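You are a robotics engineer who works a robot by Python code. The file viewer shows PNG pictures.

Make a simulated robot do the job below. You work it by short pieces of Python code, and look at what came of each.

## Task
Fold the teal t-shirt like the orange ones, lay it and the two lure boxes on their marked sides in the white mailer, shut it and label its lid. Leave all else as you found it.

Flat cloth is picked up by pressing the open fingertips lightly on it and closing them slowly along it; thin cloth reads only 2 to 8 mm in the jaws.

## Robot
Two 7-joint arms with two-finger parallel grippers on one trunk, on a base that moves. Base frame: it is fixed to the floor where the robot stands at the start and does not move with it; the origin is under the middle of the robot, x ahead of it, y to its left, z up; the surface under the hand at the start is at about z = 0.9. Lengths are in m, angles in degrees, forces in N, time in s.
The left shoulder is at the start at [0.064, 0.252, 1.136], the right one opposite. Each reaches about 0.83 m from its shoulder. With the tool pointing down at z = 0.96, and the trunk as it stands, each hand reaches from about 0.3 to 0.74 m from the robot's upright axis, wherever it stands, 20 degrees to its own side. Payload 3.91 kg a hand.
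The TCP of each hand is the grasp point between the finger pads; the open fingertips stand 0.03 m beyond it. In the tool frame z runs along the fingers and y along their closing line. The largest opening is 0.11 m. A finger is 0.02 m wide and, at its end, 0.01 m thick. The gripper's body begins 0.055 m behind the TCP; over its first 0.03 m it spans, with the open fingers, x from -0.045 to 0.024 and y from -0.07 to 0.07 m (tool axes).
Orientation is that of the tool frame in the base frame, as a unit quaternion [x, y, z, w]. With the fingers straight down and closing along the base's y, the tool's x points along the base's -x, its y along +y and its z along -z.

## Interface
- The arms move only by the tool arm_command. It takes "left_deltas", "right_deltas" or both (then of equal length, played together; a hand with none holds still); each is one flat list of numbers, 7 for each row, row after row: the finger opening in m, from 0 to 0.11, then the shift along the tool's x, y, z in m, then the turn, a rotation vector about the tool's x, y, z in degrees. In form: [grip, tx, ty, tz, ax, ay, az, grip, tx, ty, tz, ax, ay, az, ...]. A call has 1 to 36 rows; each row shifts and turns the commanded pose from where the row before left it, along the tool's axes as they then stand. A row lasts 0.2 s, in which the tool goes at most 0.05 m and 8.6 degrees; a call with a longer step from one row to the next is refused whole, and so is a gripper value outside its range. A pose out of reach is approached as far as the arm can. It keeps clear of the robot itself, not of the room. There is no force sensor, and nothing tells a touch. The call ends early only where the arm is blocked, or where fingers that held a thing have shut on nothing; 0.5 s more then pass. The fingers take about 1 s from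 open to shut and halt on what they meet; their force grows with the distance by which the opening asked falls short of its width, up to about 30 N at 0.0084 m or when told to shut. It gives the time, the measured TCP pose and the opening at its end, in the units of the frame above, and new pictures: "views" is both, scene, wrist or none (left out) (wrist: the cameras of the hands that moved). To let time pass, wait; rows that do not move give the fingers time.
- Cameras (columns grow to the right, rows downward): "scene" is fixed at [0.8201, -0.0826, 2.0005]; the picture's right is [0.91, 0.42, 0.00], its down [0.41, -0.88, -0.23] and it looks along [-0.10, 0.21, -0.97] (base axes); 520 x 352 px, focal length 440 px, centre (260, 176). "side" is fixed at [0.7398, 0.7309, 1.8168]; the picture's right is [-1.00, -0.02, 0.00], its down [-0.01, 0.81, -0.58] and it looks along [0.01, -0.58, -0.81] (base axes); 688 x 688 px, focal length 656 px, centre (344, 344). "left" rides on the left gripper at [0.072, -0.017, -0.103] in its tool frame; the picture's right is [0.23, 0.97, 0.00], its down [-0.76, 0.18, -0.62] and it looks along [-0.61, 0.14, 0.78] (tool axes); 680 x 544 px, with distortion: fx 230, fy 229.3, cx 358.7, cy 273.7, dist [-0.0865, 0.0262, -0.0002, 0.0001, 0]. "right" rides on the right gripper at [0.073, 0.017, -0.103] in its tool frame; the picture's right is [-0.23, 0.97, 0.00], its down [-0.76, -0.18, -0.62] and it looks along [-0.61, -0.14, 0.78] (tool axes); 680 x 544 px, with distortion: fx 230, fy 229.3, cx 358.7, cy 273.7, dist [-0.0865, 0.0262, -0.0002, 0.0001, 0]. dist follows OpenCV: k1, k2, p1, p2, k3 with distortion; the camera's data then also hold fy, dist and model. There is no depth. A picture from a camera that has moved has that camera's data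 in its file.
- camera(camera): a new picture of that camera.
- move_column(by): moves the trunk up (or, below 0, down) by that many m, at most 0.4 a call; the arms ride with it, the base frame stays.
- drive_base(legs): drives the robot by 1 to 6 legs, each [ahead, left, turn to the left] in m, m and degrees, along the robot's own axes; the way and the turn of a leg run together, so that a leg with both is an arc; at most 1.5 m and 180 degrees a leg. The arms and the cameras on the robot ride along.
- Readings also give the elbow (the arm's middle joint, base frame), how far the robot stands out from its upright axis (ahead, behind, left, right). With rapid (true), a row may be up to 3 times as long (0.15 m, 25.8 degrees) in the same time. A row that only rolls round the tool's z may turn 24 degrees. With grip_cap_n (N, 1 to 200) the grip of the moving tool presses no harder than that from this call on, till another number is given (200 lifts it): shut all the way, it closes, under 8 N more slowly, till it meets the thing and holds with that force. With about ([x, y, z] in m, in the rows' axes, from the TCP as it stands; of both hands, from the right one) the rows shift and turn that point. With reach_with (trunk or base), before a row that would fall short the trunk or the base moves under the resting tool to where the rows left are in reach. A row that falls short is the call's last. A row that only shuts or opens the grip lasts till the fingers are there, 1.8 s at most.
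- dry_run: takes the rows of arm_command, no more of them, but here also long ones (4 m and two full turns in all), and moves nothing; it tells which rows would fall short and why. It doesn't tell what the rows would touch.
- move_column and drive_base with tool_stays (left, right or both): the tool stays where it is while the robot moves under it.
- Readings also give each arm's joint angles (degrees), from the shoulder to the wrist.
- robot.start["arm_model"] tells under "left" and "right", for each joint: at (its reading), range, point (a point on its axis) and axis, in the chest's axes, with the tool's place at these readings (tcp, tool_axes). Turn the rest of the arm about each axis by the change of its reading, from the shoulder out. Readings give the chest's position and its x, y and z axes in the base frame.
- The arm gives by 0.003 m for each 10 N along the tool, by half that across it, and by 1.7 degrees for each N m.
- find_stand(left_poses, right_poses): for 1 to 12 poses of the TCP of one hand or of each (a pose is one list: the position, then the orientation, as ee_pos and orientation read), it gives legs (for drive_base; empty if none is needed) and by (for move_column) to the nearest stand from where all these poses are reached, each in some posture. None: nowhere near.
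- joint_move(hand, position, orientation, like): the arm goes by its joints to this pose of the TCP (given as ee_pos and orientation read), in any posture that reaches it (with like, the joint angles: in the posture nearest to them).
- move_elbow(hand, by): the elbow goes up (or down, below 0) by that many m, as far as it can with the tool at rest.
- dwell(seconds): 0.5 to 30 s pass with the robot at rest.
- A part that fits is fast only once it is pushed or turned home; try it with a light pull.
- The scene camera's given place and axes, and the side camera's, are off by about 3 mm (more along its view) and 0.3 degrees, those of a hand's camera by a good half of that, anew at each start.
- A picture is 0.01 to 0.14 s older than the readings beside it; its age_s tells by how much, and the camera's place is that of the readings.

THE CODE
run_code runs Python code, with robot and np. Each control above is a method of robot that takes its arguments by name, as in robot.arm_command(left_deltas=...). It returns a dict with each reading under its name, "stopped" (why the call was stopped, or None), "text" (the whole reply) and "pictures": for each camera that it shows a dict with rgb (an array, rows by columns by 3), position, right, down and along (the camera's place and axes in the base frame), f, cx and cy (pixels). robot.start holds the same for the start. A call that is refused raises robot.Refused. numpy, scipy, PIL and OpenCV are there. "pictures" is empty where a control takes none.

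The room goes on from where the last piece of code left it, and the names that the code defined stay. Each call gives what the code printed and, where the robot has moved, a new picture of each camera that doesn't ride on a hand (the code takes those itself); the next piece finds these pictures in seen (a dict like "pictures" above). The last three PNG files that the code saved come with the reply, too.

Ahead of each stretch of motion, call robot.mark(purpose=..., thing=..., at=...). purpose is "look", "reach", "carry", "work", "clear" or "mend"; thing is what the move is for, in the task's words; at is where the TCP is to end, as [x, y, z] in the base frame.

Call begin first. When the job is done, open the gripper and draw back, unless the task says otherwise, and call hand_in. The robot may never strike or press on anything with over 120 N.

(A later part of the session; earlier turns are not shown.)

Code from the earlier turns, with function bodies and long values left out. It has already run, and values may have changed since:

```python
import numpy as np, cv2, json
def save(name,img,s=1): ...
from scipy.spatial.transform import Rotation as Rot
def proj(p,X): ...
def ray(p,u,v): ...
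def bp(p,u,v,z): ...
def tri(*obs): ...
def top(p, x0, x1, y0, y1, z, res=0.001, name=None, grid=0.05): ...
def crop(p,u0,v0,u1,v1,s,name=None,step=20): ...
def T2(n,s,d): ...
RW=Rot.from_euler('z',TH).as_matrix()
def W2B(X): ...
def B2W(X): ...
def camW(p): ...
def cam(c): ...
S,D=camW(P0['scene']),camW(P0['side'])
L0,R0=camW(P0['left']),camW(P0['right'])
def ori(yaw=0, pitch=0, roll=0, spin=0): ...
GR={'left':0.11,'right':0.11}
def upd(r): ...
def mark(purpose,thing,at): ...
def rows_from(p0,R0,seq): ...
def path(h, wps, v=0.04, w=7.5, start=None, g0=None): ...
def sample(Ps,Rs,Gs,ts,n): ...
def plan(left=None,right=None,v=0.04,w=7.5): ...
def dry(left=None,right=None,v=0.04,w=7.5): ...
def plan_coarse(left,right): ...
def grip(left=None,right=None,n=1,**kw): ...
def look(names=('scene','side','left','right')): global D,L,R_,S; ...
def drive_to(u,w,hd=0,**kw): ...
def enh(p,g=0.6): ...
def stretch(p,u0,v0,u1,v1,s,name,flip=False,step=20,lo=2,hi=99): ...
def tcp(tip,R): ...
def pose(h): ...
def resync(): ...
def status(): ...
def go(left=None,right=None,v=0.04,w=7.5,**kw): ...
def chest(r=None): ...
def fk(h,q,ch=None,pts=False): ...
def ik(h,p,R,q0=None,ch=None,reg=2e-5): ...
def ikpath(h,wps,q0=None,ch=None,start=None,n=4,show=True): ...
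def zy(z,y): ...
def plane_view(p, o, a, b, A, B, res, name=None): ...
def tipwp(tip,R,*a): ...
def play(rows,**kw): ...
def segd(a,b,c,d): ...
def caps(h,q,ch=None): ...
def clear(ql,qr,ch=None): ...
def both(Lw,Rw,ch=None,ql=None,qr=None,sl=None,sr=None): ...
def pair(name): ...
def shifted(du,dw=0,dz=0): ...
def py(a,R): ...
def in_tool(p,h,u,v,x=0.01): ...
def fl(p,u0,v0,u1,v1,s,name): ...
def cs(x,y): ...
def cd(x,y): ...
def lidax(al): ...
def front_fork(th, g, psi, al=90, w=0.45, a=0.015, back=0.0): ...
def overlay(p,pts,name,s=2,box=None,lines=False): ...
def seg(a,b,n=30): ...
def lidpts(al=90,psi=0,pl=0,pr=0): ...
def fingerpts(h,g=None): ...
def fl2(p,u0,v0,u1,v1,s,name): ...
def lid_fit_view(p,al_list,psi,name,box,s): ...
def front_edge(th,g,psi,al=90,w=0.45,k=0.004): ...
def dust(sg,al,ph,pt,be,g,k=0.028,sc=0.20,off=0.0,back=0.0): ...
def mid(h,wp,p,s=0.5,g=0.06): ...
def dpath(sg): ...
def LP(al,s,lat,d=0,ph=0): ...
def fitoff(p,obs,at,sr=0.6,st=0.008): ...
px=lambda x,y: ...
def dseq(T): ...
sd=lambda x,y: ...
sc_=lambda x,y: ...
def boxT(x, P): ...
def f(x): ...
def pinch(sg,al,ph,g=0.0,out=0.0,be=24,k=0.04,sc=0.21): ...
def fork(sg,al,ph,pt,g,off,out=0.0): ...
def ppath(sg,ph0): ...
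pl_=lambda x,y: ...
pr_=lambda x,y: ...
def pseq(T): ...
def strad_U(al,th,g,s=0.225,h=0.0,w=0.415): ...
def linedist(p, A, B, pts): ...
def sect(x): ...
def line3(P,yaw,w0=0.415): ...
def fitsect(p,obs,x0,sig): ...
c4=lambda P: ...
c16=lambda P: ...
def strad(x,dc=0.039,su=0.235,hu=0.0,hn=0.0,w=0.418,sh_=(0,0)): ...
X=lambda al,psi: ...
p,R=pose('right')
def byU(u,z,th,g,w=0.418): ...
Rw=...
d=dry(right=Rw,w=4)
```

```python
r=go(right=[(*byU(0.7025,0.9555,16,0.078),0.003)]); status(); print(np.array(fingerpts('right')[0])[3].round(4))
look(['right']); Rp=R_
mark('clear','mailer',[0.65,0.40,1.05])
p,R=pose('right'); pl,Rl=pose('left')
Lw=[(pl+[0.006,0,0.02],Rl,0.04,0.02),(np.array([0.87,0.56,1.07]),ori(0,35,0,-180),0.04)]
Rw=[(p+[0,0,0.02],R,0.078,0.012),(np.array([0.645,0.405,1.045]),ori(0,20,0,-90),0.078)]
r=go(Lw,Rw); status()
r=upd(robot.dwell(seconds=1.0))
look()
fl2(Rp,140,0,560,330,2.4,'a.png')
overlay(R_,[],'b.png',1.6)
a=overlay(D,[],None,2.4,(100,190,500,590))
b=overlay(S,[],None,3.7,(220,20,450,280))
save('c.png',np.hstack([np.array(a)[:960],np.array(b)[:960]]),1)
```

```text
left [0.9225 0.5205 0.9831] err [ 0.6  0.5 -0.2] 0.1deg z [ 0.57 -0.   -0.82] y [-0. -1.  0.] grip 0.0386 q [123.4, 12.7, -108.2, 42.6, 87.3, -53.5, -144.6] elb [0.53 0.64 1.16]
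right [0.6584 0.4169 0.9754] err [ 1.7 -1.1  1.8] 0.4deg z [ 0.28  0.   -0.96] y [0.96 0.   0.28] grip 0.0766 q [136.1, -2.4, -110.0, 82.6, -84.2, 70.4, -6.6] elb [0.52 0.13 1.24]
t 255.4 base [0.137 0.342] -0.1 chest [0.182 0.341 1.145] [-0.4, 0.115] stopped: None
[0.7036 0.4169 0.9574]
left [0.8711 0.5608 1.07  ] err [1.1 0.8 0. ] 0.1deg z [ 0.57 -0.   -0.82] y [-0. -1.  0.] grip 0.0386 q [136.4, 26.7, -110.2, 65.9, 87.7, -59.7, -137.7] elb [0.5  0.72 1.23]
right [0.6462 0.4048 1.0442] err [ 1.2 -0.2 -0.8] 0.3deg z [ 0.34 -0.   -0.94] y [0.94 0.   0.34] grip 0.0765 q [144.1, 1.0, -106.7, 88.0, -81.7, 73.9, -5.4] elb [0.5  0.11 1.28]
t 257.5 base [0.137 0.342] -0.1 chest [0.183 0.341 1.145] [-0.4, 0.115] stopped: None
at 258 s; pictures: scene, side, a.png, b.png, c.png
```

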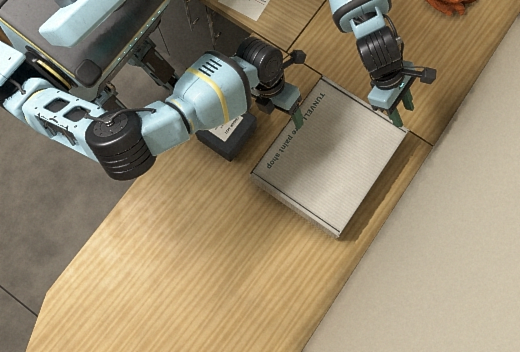

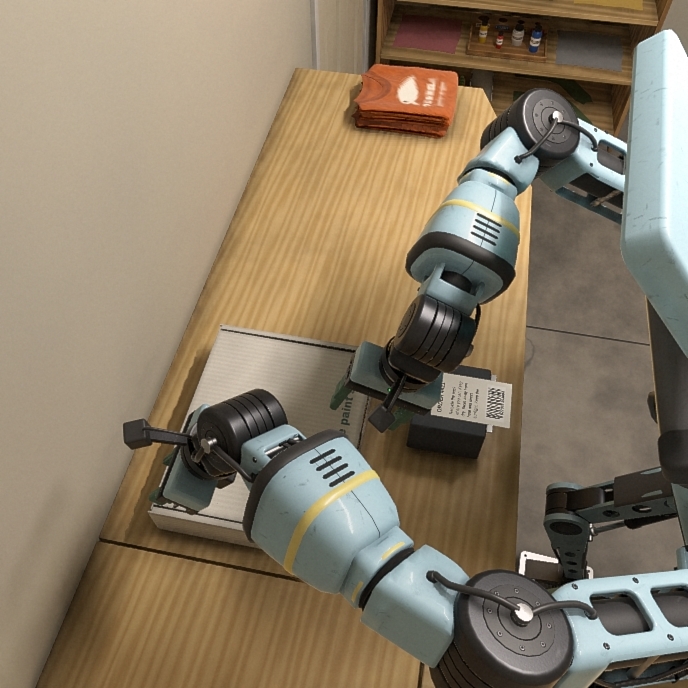

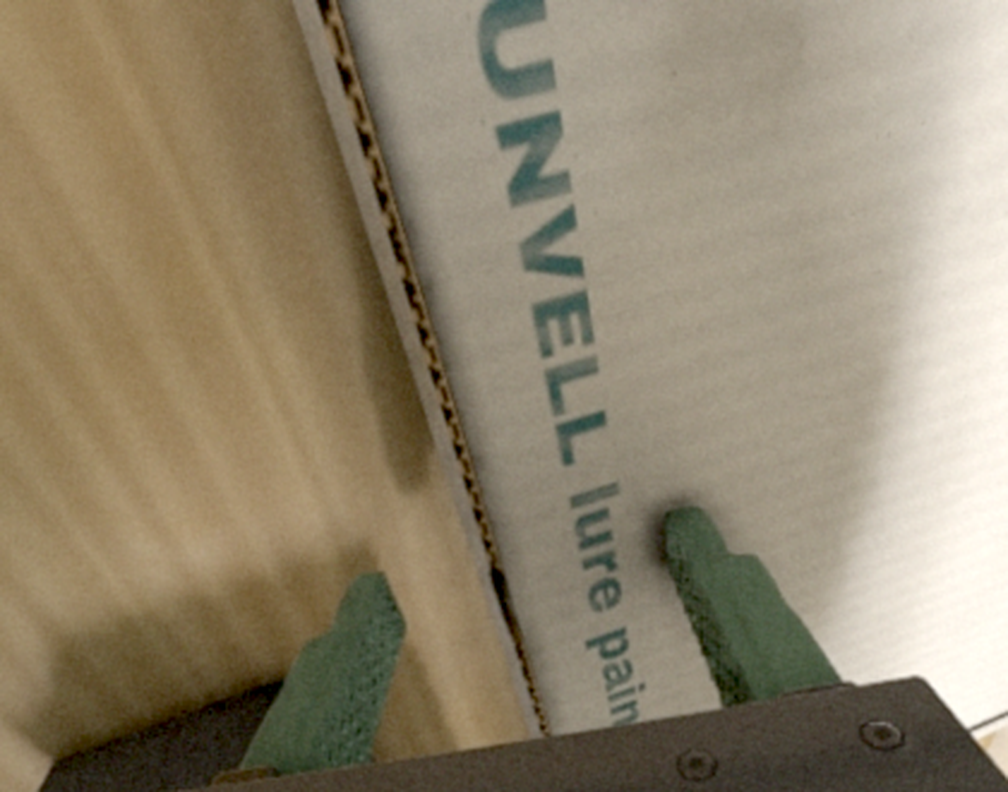

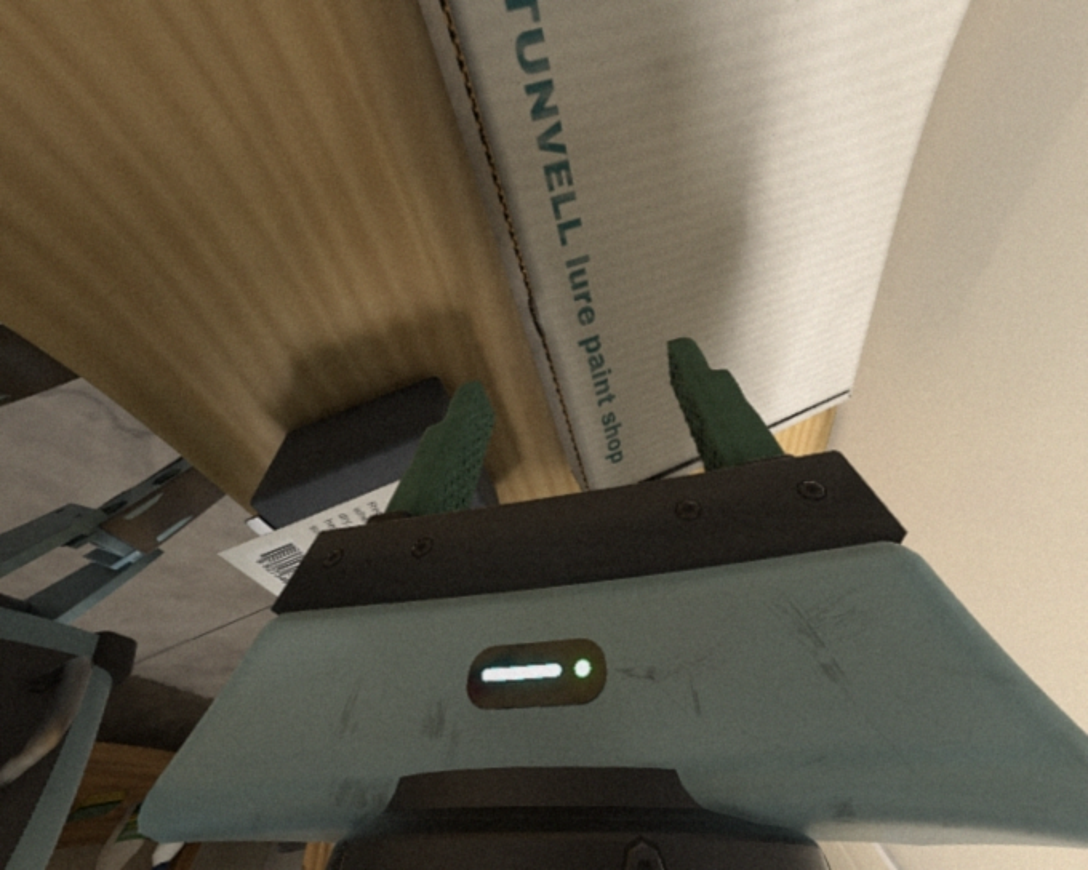

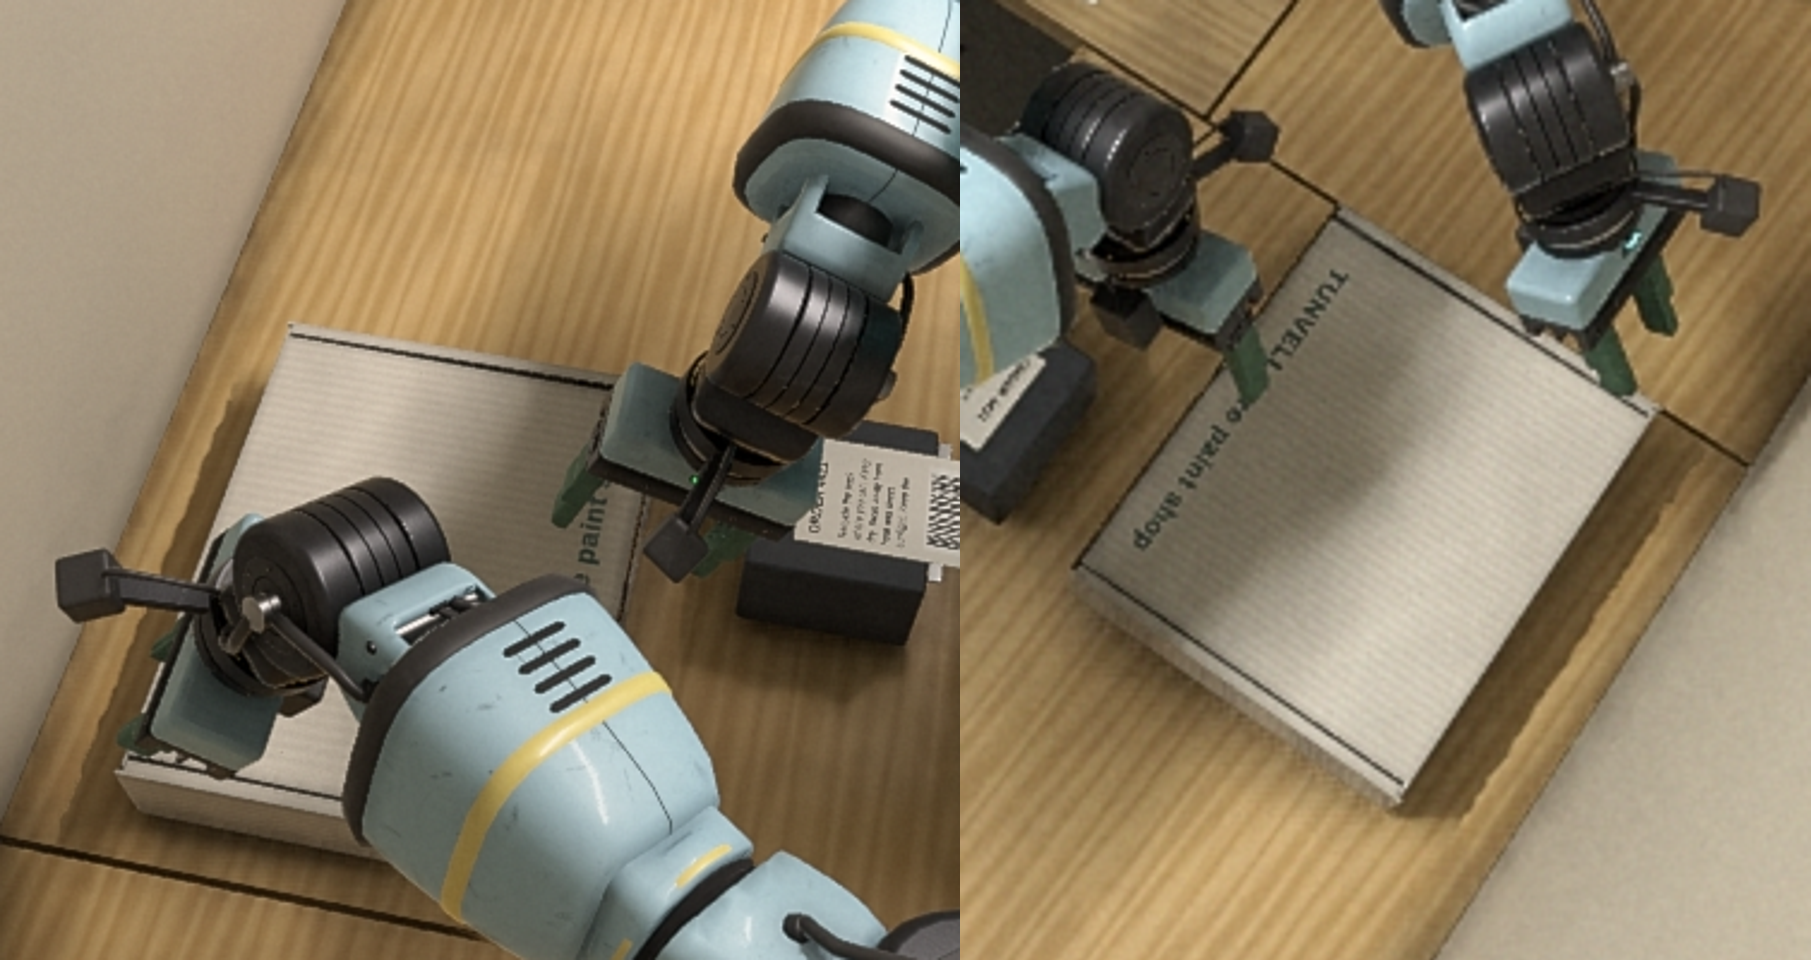

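```python
a=crop(D,395,345,530,470,6,None,10); b=crop(S,180,85,265,170,8.8,None,10)
save('a.png',np.hstack([np.array(a)[:745],np.array(b)[:745]]),1)
def shifted_chest(du,dw=0,dz=0):
    c,C=chest(); return c+[du,dw,dz],C
def lab(th,u=0.468,z=0.976,w=0.32,g=0.04):
    R=ori(0,90-th,0,-90); return (np.array([u,w,z])-0.03*R[:,2],R,g)
for du in(-0.10,-0.14,-0.18):
    for th in(30,40):
        ch=shifted_chest(du,0.02); p,R=pose('right')
        print(du,th); ikpath('right',[lab(th,0.44,0.98),lab(th)],None,ch,(p+[du,0.02,0],R))
for th in (30,40):
    p,R,_=lab(th,0.44,0.98); print(robot.find_stand(right_poses=[list(W2B(p))+list(Rot.from_matrix(RW@R).as_quat())])['text'])
save('b.png',np.hstack([L0['rgb'],R0['rgb']]),1); save('c.png',np.hstack([L['rgb'],R_['rgb']]),1)
```

```text
-0.1 30
right [0.414 0.32  0.995] [ 146.    1. -118.  143. -130.  100.   57.] err 0.000 0.0 elb [0.4  0.13 1.28]
right [0.442 0.32  0.991] [ 146.    3. -121.  139. -134.   95.   53.] err 0.000 0.0 elb [0.4  0.12 1.28]
-0.1 40
right [0.417 0.32  0.999] [ 148.    7. -114.  141. -122.   89.   48.] err 0.000 0.0 elb [0.39 0.1  1.3 ]
right [0.445 0.32  0.995] [ 147.    9. -116.  137. -125.   86.   44.] err 0.000 0.0 elb [0.4  0.08 1.29]
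-0.14 30
right [0.414 0.32  0.995] [ 145.    5. -120.  138. -135.   94.   50.] err 0.000 0.0 elb [0.36 0.1  1.28]
right [0.442 0.32  0.991] [ 144.    7. -122.  134. -137.   90.   46.] err 0.000 0.0 elb [0.36 0.09 1.28]
-0.14 40
right [0.417 0.32  0.999] [ 147.   11. -116.  136. -125.   85.   41.] err 0.000 0.0 elb [0.36 0.08 1.29]
right [0.445 0.32  0.995] [ 146.   12. -118.  131. -127.   82.   37.] err 0.000 0.0 elb [0.36 0.07 1.28]
-0.18 30
right [0.414 0.32  0.995] [ 144.    9. -121.  132. -138.   89.   43.] err 0.000 0.0 elb [0.32 0.08 1.27]
right [0.442 0.32  0.991] [ 143.   10. -123.  128. -140.   85.   40.] err 0.000 0.0 elb [0.33 0.07 1.27]
-0.18 40
right [0.417 0.32  0.999] [ 146.   13. -118.  130. -127.   81.   35.] err 0.000 0.0 elb [0.32 0.06 1.28]
right [0.445 0.32  0.995] [ 144.   14. -119.  125. -128.   77.   31.] err 0.000 0.0 elb [0.32 0.06 1.27]
legs: [[-0.15, 0.0, 0.0]]
by: 0.0
legs: [[-0.075, -0.075, 0.0]]
by: 0.0
at 258 s; pictures: scene, side, a.png, b.png, c.png
```

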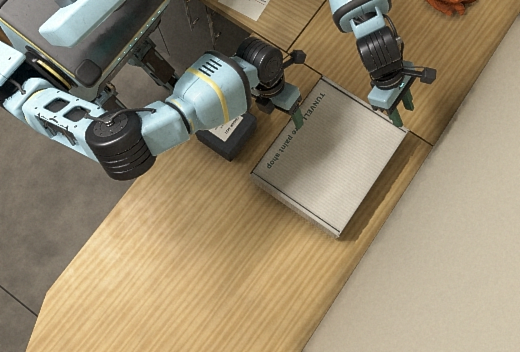

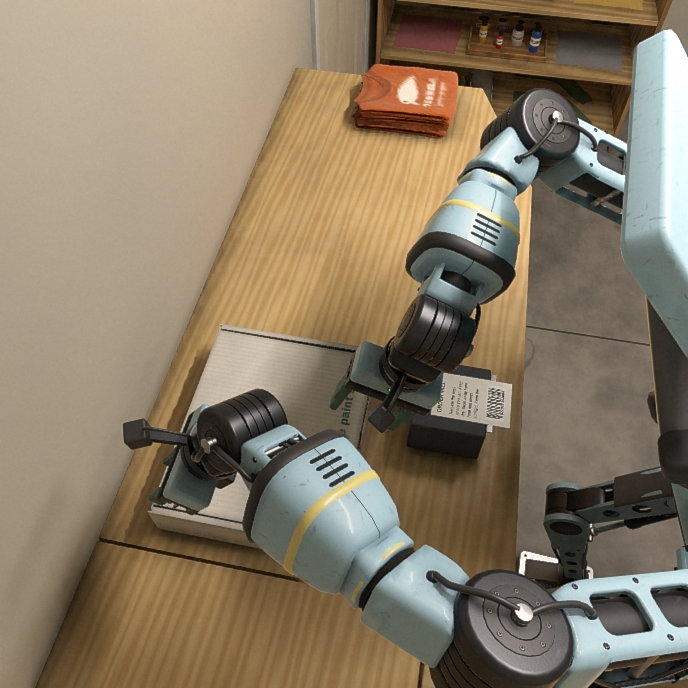

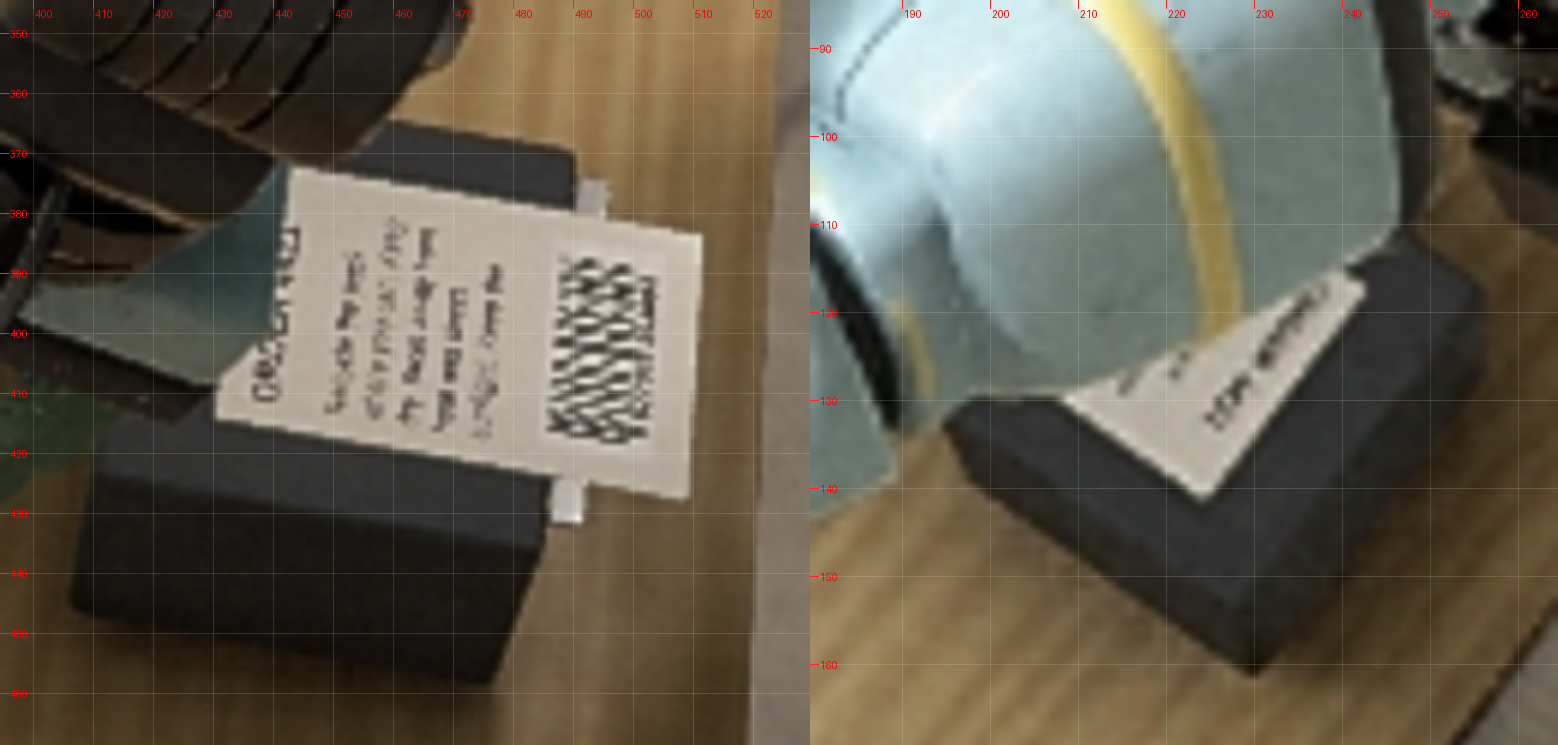

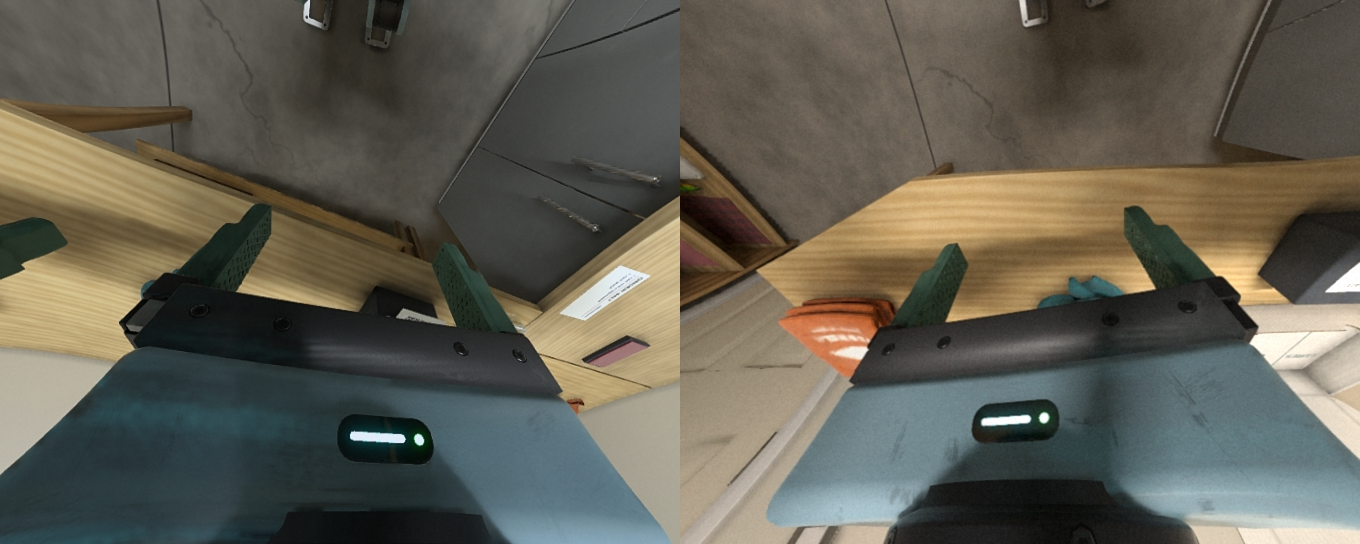

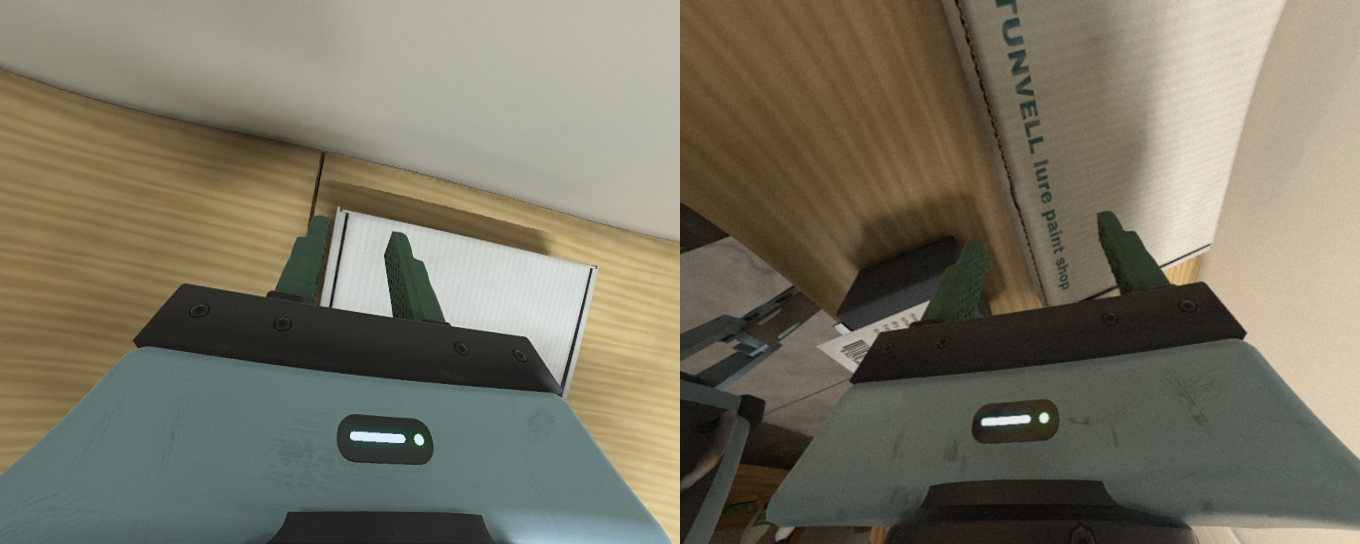

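```python
for du in(-0.16,-0.19,-0.22):
    ch=shifted_chest(du,0.0); p,R=pose('right')
    print(du); ikpath('right',[lab(15,0.435,0.978),lab(15),lab(38,0.48,1.04)],None,ch,(p+[du,0.0,0],R))
ps=[lab(15,0.435,0.978),lab(15)]
print(robot.find_stand(right_poses=[list(W2B(p))+list(Rot.from_matrix(RW@R).as_quat()) for p,R,_ in ps])['text'])
```

```text
-0.16
right [0.406 0.32  0.986] [ 140.   -4. -127.  133. -146.  108.   56.] err 0.000 0.0 elb [0.35 0.14 1.25]
right [0.439 0.32  0.984] [ 140.   -2. -129.  129. -149.  102.   53.] err 0.000 0.0 elb [0.35 0.12 1.25]
right [0.456 0.32  1.058] [ 152.   12. -114.  124. -119.   78.   29.] err 0.000 0.0 elb [0.32 0.05 1.32]
-0.19
right [0.406 0.32  0.986] [ 139.   -1. -127.  129. -150.  103.   52.] err 0.000 0.0 elb [0.32 0.12 1.25]
right [0.439 0.32  0.984] [ 139.    1. -129.  125. -152.   97.   49.] err 0.000 0.0 elb [0.33 0.11 1.25]
right [0.456 0.32  1.058] [ 151.   13. -115.  119. -120.   75.   24.] err 0.000 0.0 elb [0.29 0.04 1.31]
-0.22
right [0.406 0.32  0.986] [ 139.    2. -128.  125. -152.   98.   48.] err 0.000 0.0 elb [0.3  0.1  1.24]
right [0.439 0.32  0.984] [ 138.    3. -129.  120. -154.   93.   46.] err 0.000 0.0 elb [0.3  0.1  1.24]
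right [0.456 0.32  1.058] [ 150.   13. -116.  114. -121.   72.   20.] err 0.000 0.0 elb [0.27 0.04 1.3 ]
legs: [[-0.15, 0.0, 0.0]]
by: 0.1
at 258 s; pictures: scene, side
```

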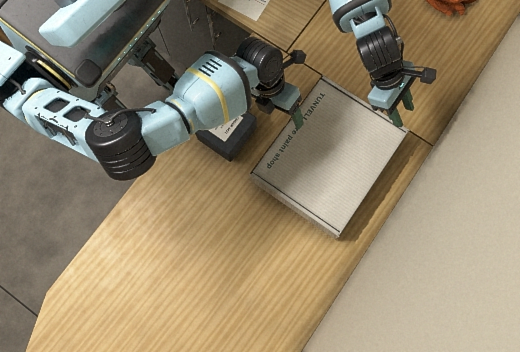

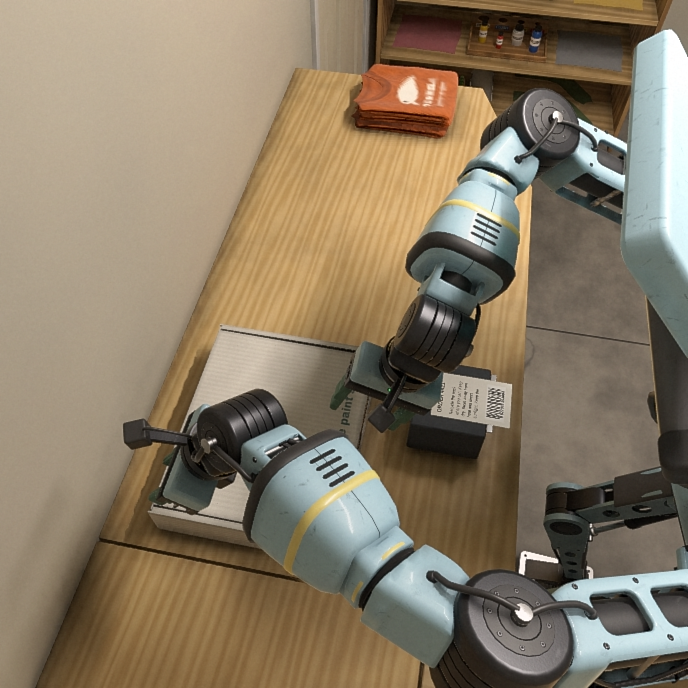

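```python
mark('reach','label',lab(15)[0])
r=drive_to(-0.063,0.342,0); resync(); status()
Rw=[(np.array([0.412,0.36,1.02]),ori(0,50,0,-90),0.045),(*lab(15,0.437,0.972,g=0.026),0.03)]
d=dry(right=Rw+[lab(15,g=0.026)])
if 'every row' in d['text'] and not r['stopped']:
    r=go(right=Rw); status()
    look()
    overlay(R_,fingerpts('right'),'a.png',3.5,(230,100,520,340))
    a=overlay(D,fingerpts('right'),None,6,(400,345,570,470)); b=overlay(S,fingerpts('right'),None,8.8,(165,75,265,165))
    save('b.png',np.hstack([np.array(a)[:745],np.array(b)[:745]]),1)
```

```text
left [0.6731 0.5621 1.07  ] err [0. 0. 0.] 0.0deg z [ 0.57 -0.   -0.82] y [-0. -1.  0.] grip 0.0386 q [136.4, 26.7, -110.2, 66.0, 87.7, -59.7, -137.7] elb [0.3  0.72 1.23]
right [0.448  0.4054 1.0446] err [0. 0. 0.] 0.0deg z [ 0.34  0.   -0.94] y [0.94 0.   0.34] grip 0.0765 q [144.2, 1.1, -106.7, 88.3, -81.8, 73.7, -5.1] elb [0.3  0.11 1.28]
t 260.6 base [-0.064  0.342] 0.2 chest [-0.014  0.341  1.145] [-0.399, 0.115] stopped: None
9 rows: every row is in reach
left [0.6725 0.5622 1.0702] err [-0.6  0.1  0.2] 0.0deg z [ 0.57 -0.   -0.82] y [-0. -1.  0.] grip 0.0386 q [136.4, 26.7, -110.2, 66.0, 87.7, -59.6, -137.7] elb [0.3  0.72 1.23]
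right [0.4076 0.32   0.9798] err [-0.4  0.   0. ] 0.1deg z [ 0.97  0.   -0.26] y [ 0.26 -0.    0.97] grip 0.0264 q [145.4, -6.5, -133.3, 127.7, -145.7, 96.5, 59.7] elb [0.3  0.15 1.27]
t 263.4 base [-0.064  0.342] 0.2 chest [-0.015  0.341  1.145] [-0.399, 0.115] stopped: None
at 263 s; pictures: scene, side, a.png, b.png
```

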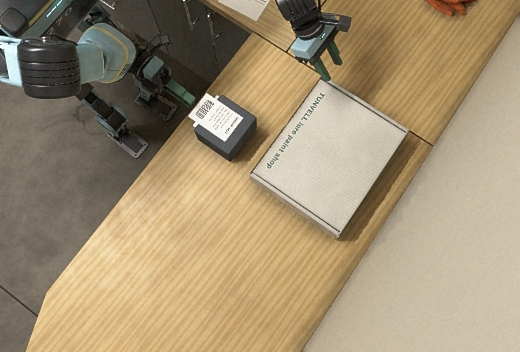

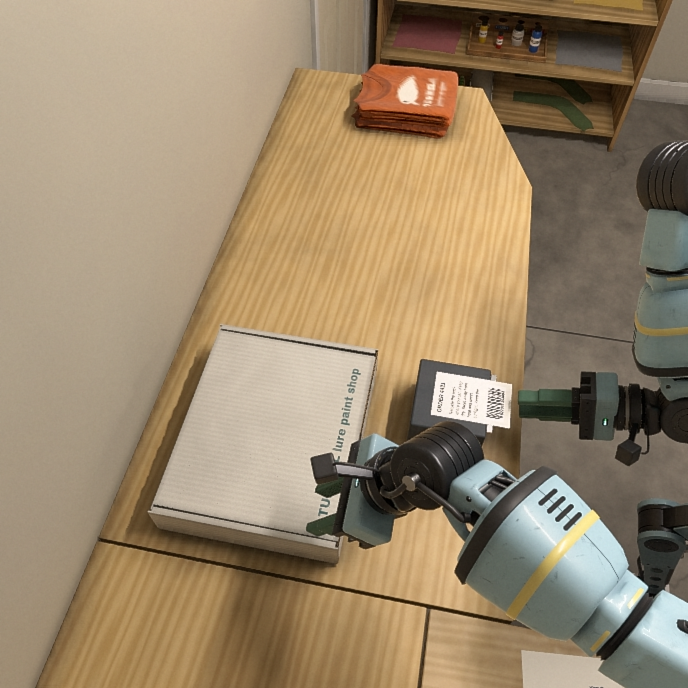

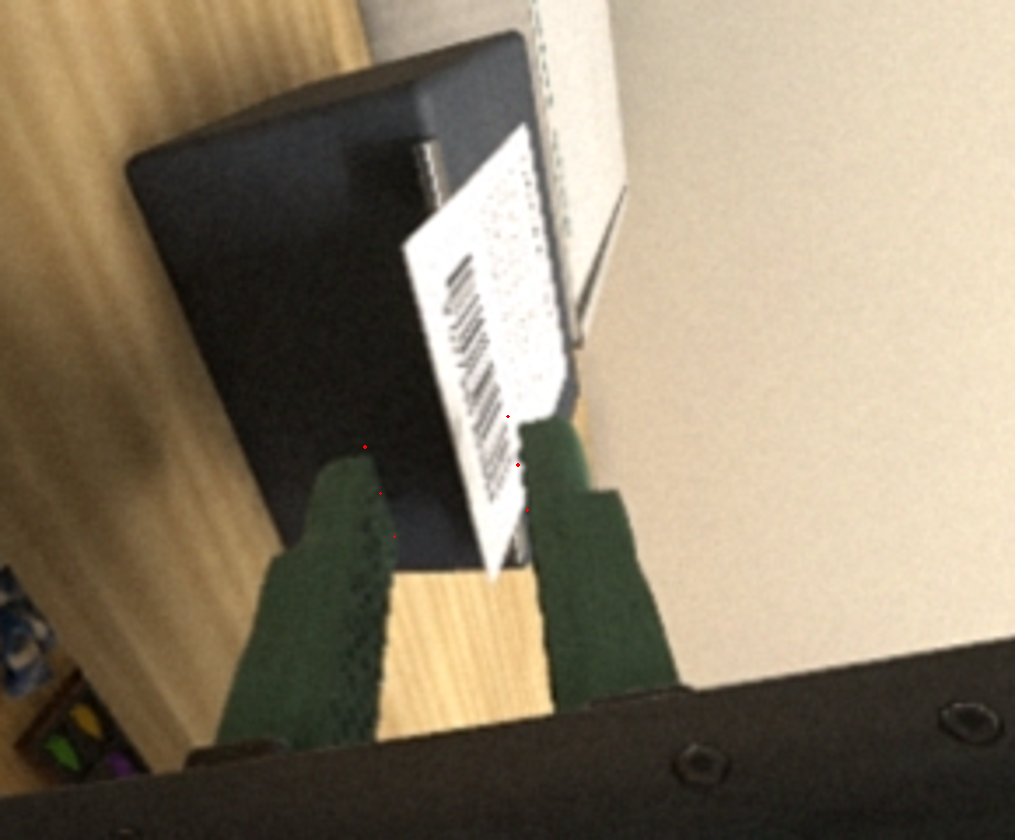

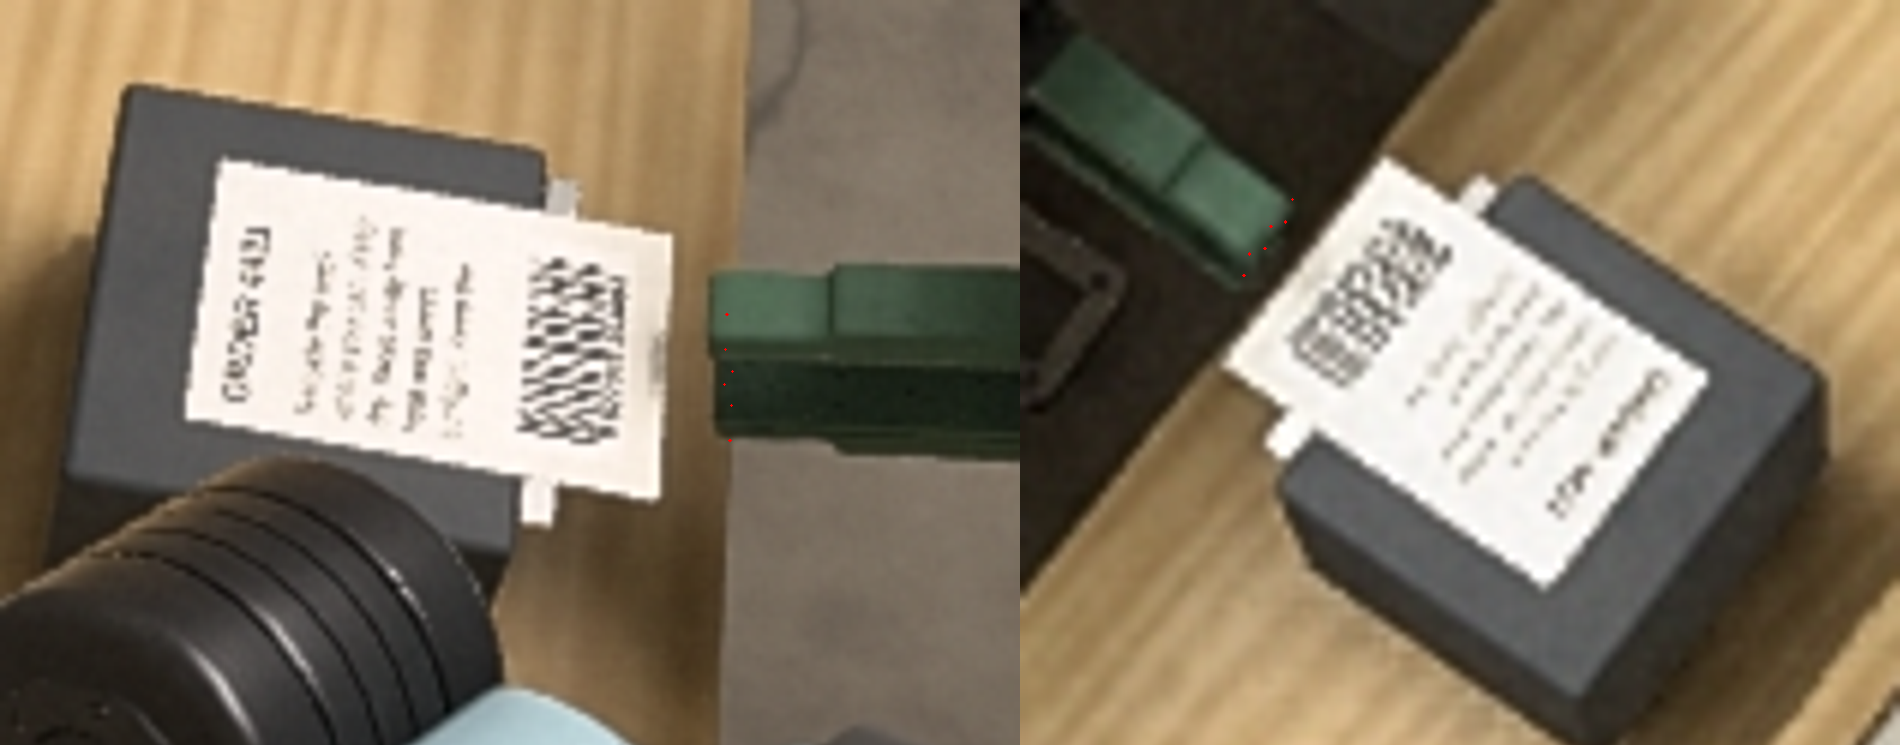

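```python
c35=lambda x,y:(230+x/3.5-0.5,100+y/3.5-0.5)
sdl=lambda x,y:(400+x/6-0.5,345+y/6-0.5); scl=lambda x,y:(165+(x-1020)/8.8-0.5,75+y/8.8-0.5)
cs_=[tri((D,*sdl(*a)),(S,*scl(*b))) for a,b in [((660,499),(1386,157)),((674,233),(1223,362)),((186,418),(1709,377)),((219,159),(1546,589))]]
for c in cs_: print(c)
C4=np.array([c[0] for c in cs_]); print('size',np.linalg.norm(C4[0]-C4[1]),np.linalg.norm(C4[0]-C4[2]))
C4[:,2]=C4[:,2].mean()
o=fitoff(R_,[(C4[0],c35(403,246)),(C4[1],c35(493,580)),(C4[2],c35(525,124))],C4[:2].mean(0),sr=0.5)
print('end centre in hand coords',C4[:2].mean(0)+o, 'tips',np.array(fingerpts('right')[0])[2:4].round(4))
zl=C4[0,2]+o[2]; print('bar front top',bp(R_,*c35(424,146),zl-0.001))
```

```text
(array([0.4513, 0.3585, 0.9746]), [0.6, 0.3])
(array([0.4512, 0.2822, 0.9757]), [0.8, 0.5])
(array([0.5655, 0.3572, 0.9737]), [0.9, 0.5])
(array([0.5653, 0.2805, 0.9743]), [1.3, 0.8])
size 0.07630799433873227 0.11421094518477642
off [ 1.9  0.4 -5.8] rot [-0.13 -0.03  0.31] res [ 0.3 -0.5 -0.3  0.3  0.   0.4]
end centre in hand coords [0.45314597 0.32071795 0.96875207] tips [[0.4331 0.3201 0.9592]
 [0.44   0.3201 0.9847]]
bar front top [0.47867693 0.37020506 0.96775207]
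at 263 s; pictures: none, as the robot has not moved
```

```python
r=go(right=[(*lab(15,0.471,0.9695,0.3205,g=0.022),0.012)])
r=grip(right=0.0,grip_cap_n=25); r=upd(robot.dwell(seconds=0.5)); status()
look(['right']); im1=np.array(overlay(R_,[],None,2.8,(230,100,520,340)))
mark('carry','label',[0.72,0.415,0.99])
r=go(right=[(*lab(18,0.471,0.985,0.3205,g=0.0),0.005)]); status()
look()
im2=np.array(overlay(R_,[],None,2.8,(230,100,520,340)))
save('a.png',np.hstack([im1,im2]),1)
a=overlay(D,[],None,6,(400,345,570,470)); b=overlay(S,[],None,8.8,(165,75,265,165))
save('b.png',np.hstack([np.array(a)[:745],np.array(b)[:745]]),1)
```

```text
left [0.672  0.5621 1.0706] err [-1.1  0.   0.6] 0.2deg z [ 0.57 -0.   -0.82] y [-0. -1.  0.] grip 0.0386 q [136.4, 26.7, -110.2, 66.0, 87.7, -59.6, -137.7] elb [0.3  0.72 1.23]
right [0.443  0.3201 0.9809] err [ 1.  -0.4  3.6] 1.0deg z [ 0.97  0.   -0.24] y [ 0.24 -0.    0.97] grip 0.0005 q [145.6, -5.5, -135.9, 122.4, -148.3, 91.2, 57.9] elb [0.3  0.14 1.28]
t 266.0 base [-0.064  0.342] 0.2 chest [-0.016  0.341  1.145] [-0.399, 0.115] stopped: None
left [0.6727 0.5623 1.0704] err [-0.4  0.1  0.4] 0.1deg z [ 0.57 -0.   -0.82] y [-0. -1.  0.] grip 0.0386 q [136.4, 26.7, -110.2, 66.0, 87.7, -59.6, -137.7] elb [0.3  0.72 1.23]
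right [0.443  0.3203 0.9941] err [ 0.5 -0.2 -0.2] 0.2deg z [ 0.95 -0.   -0.31] y [ 0.31 -0.    0.95] grip 0.0003 q [148.3, -2.7, -133.0, 123.4, -144.6, 86.9, 54.4] elb [0.3  0.13 1.29]
t 267.2 base [-0.064  0.342] 0.2 chest [-0.015  0.341  1.145] [-0.399, 0.115] stopped: None
at 267 s; pictures: scene, side, a.png, b.png
```

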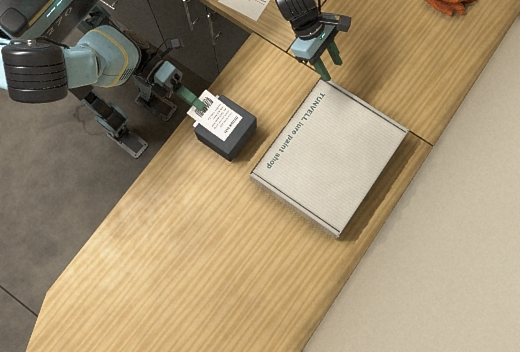

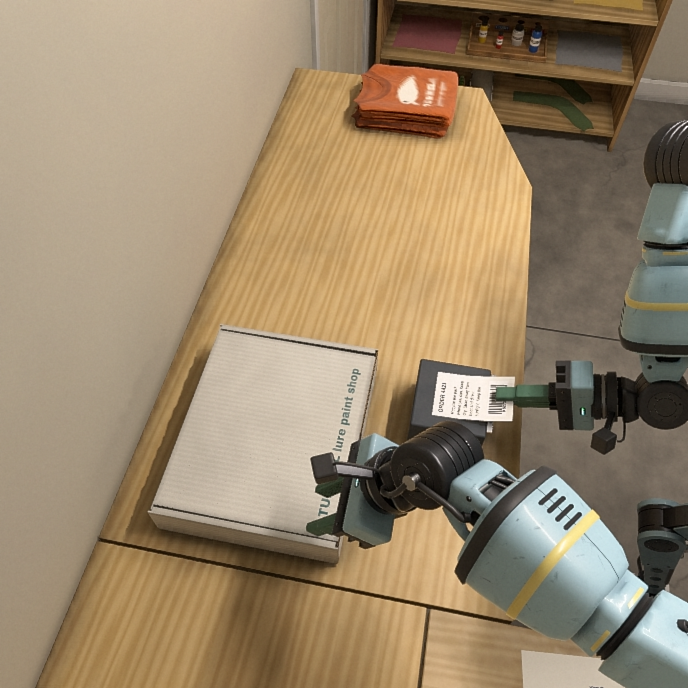

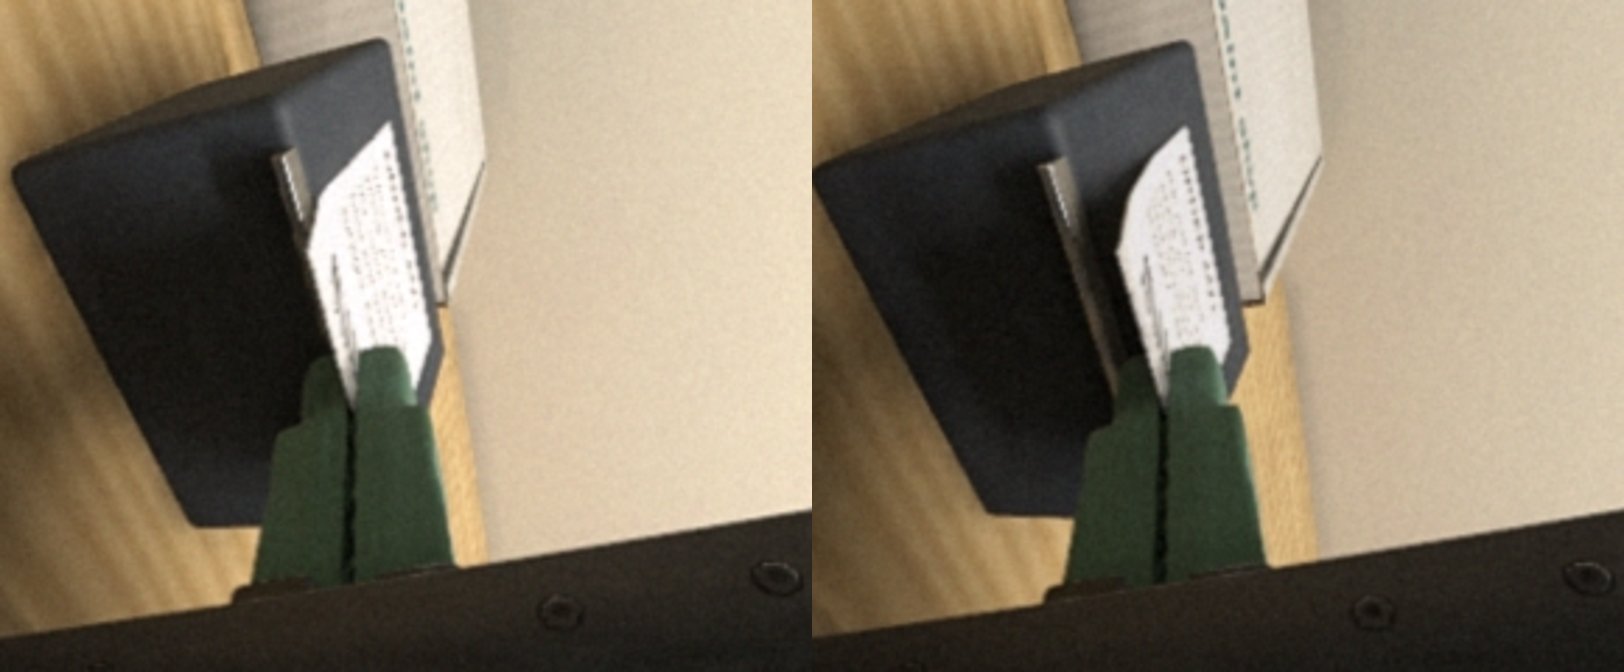

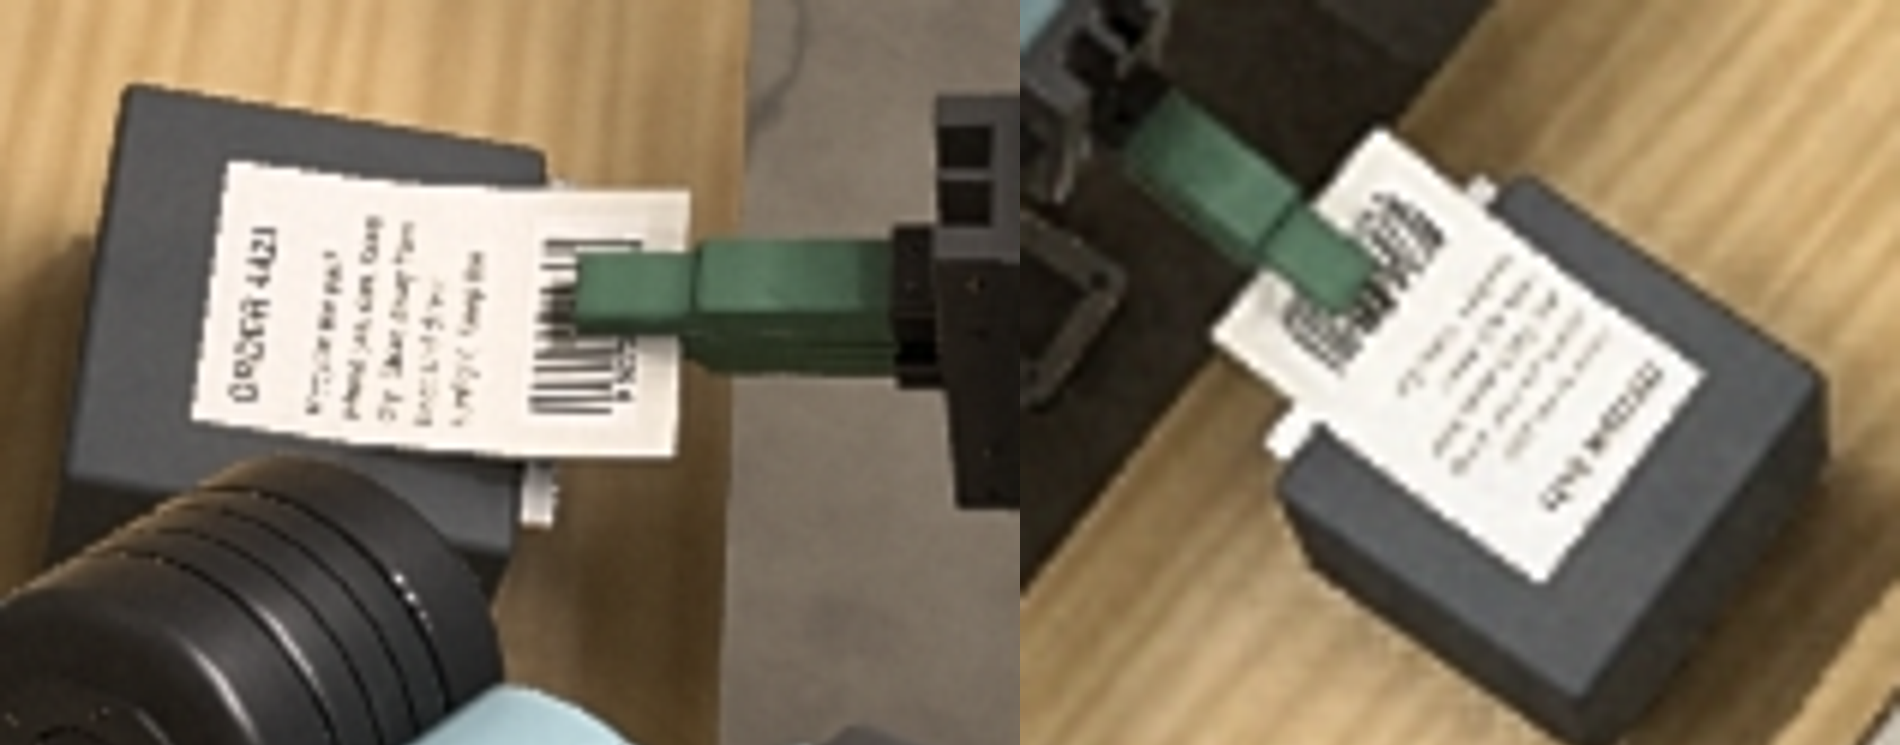

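```python
r=go(right=[(*lab(20,0.478,1.02,0.3205,g=0.0),0.012),(*lab(20,0.50,1.085,0.335,g=0.0),0.022)]); status()
look()
overlay(R_,[],'a.png',2.8,(180,40,560,340))
a=overlay(D,[],None,5,(390,300,590,470)); b=overlay(S,[],None,8.5,(165,55,265,155))
save('b.png',np.hstack([np.array(a)[:850],np.array(b)[:850]]),1)
```

```text
left [0.6728 0.5621 1.0703] err [-0.3 -0.1  0.3] 0.2deg z [ 0.57 -0.   -0.82] y [-0. -1.  0.] grip 0.0386 q [136.6, 26.7, -110.1, 66.0, 87.7, -59.8, -137.7] elb [0.3  0.72 1.23]
right [0.4721 0.3343 1.0951] err [ 0.3 -0.7 -0.2] 0.2deg z [ 0.94 -0.   -0.34] y [ 0.34 -0.    0.94] grip 0.0003 q [151.6, 8.5, -117.4, 118.2, -136.3, 82.8, 31.9] elb [0.29 0.07 1.31]
t 269.1 base [-0.064  0.342] 0.2 chest [-0.015  0.341  1.144] [-0.399, 0.115] stopped: None
at 269 s; pictures: scene, side, a.png, b.png
```

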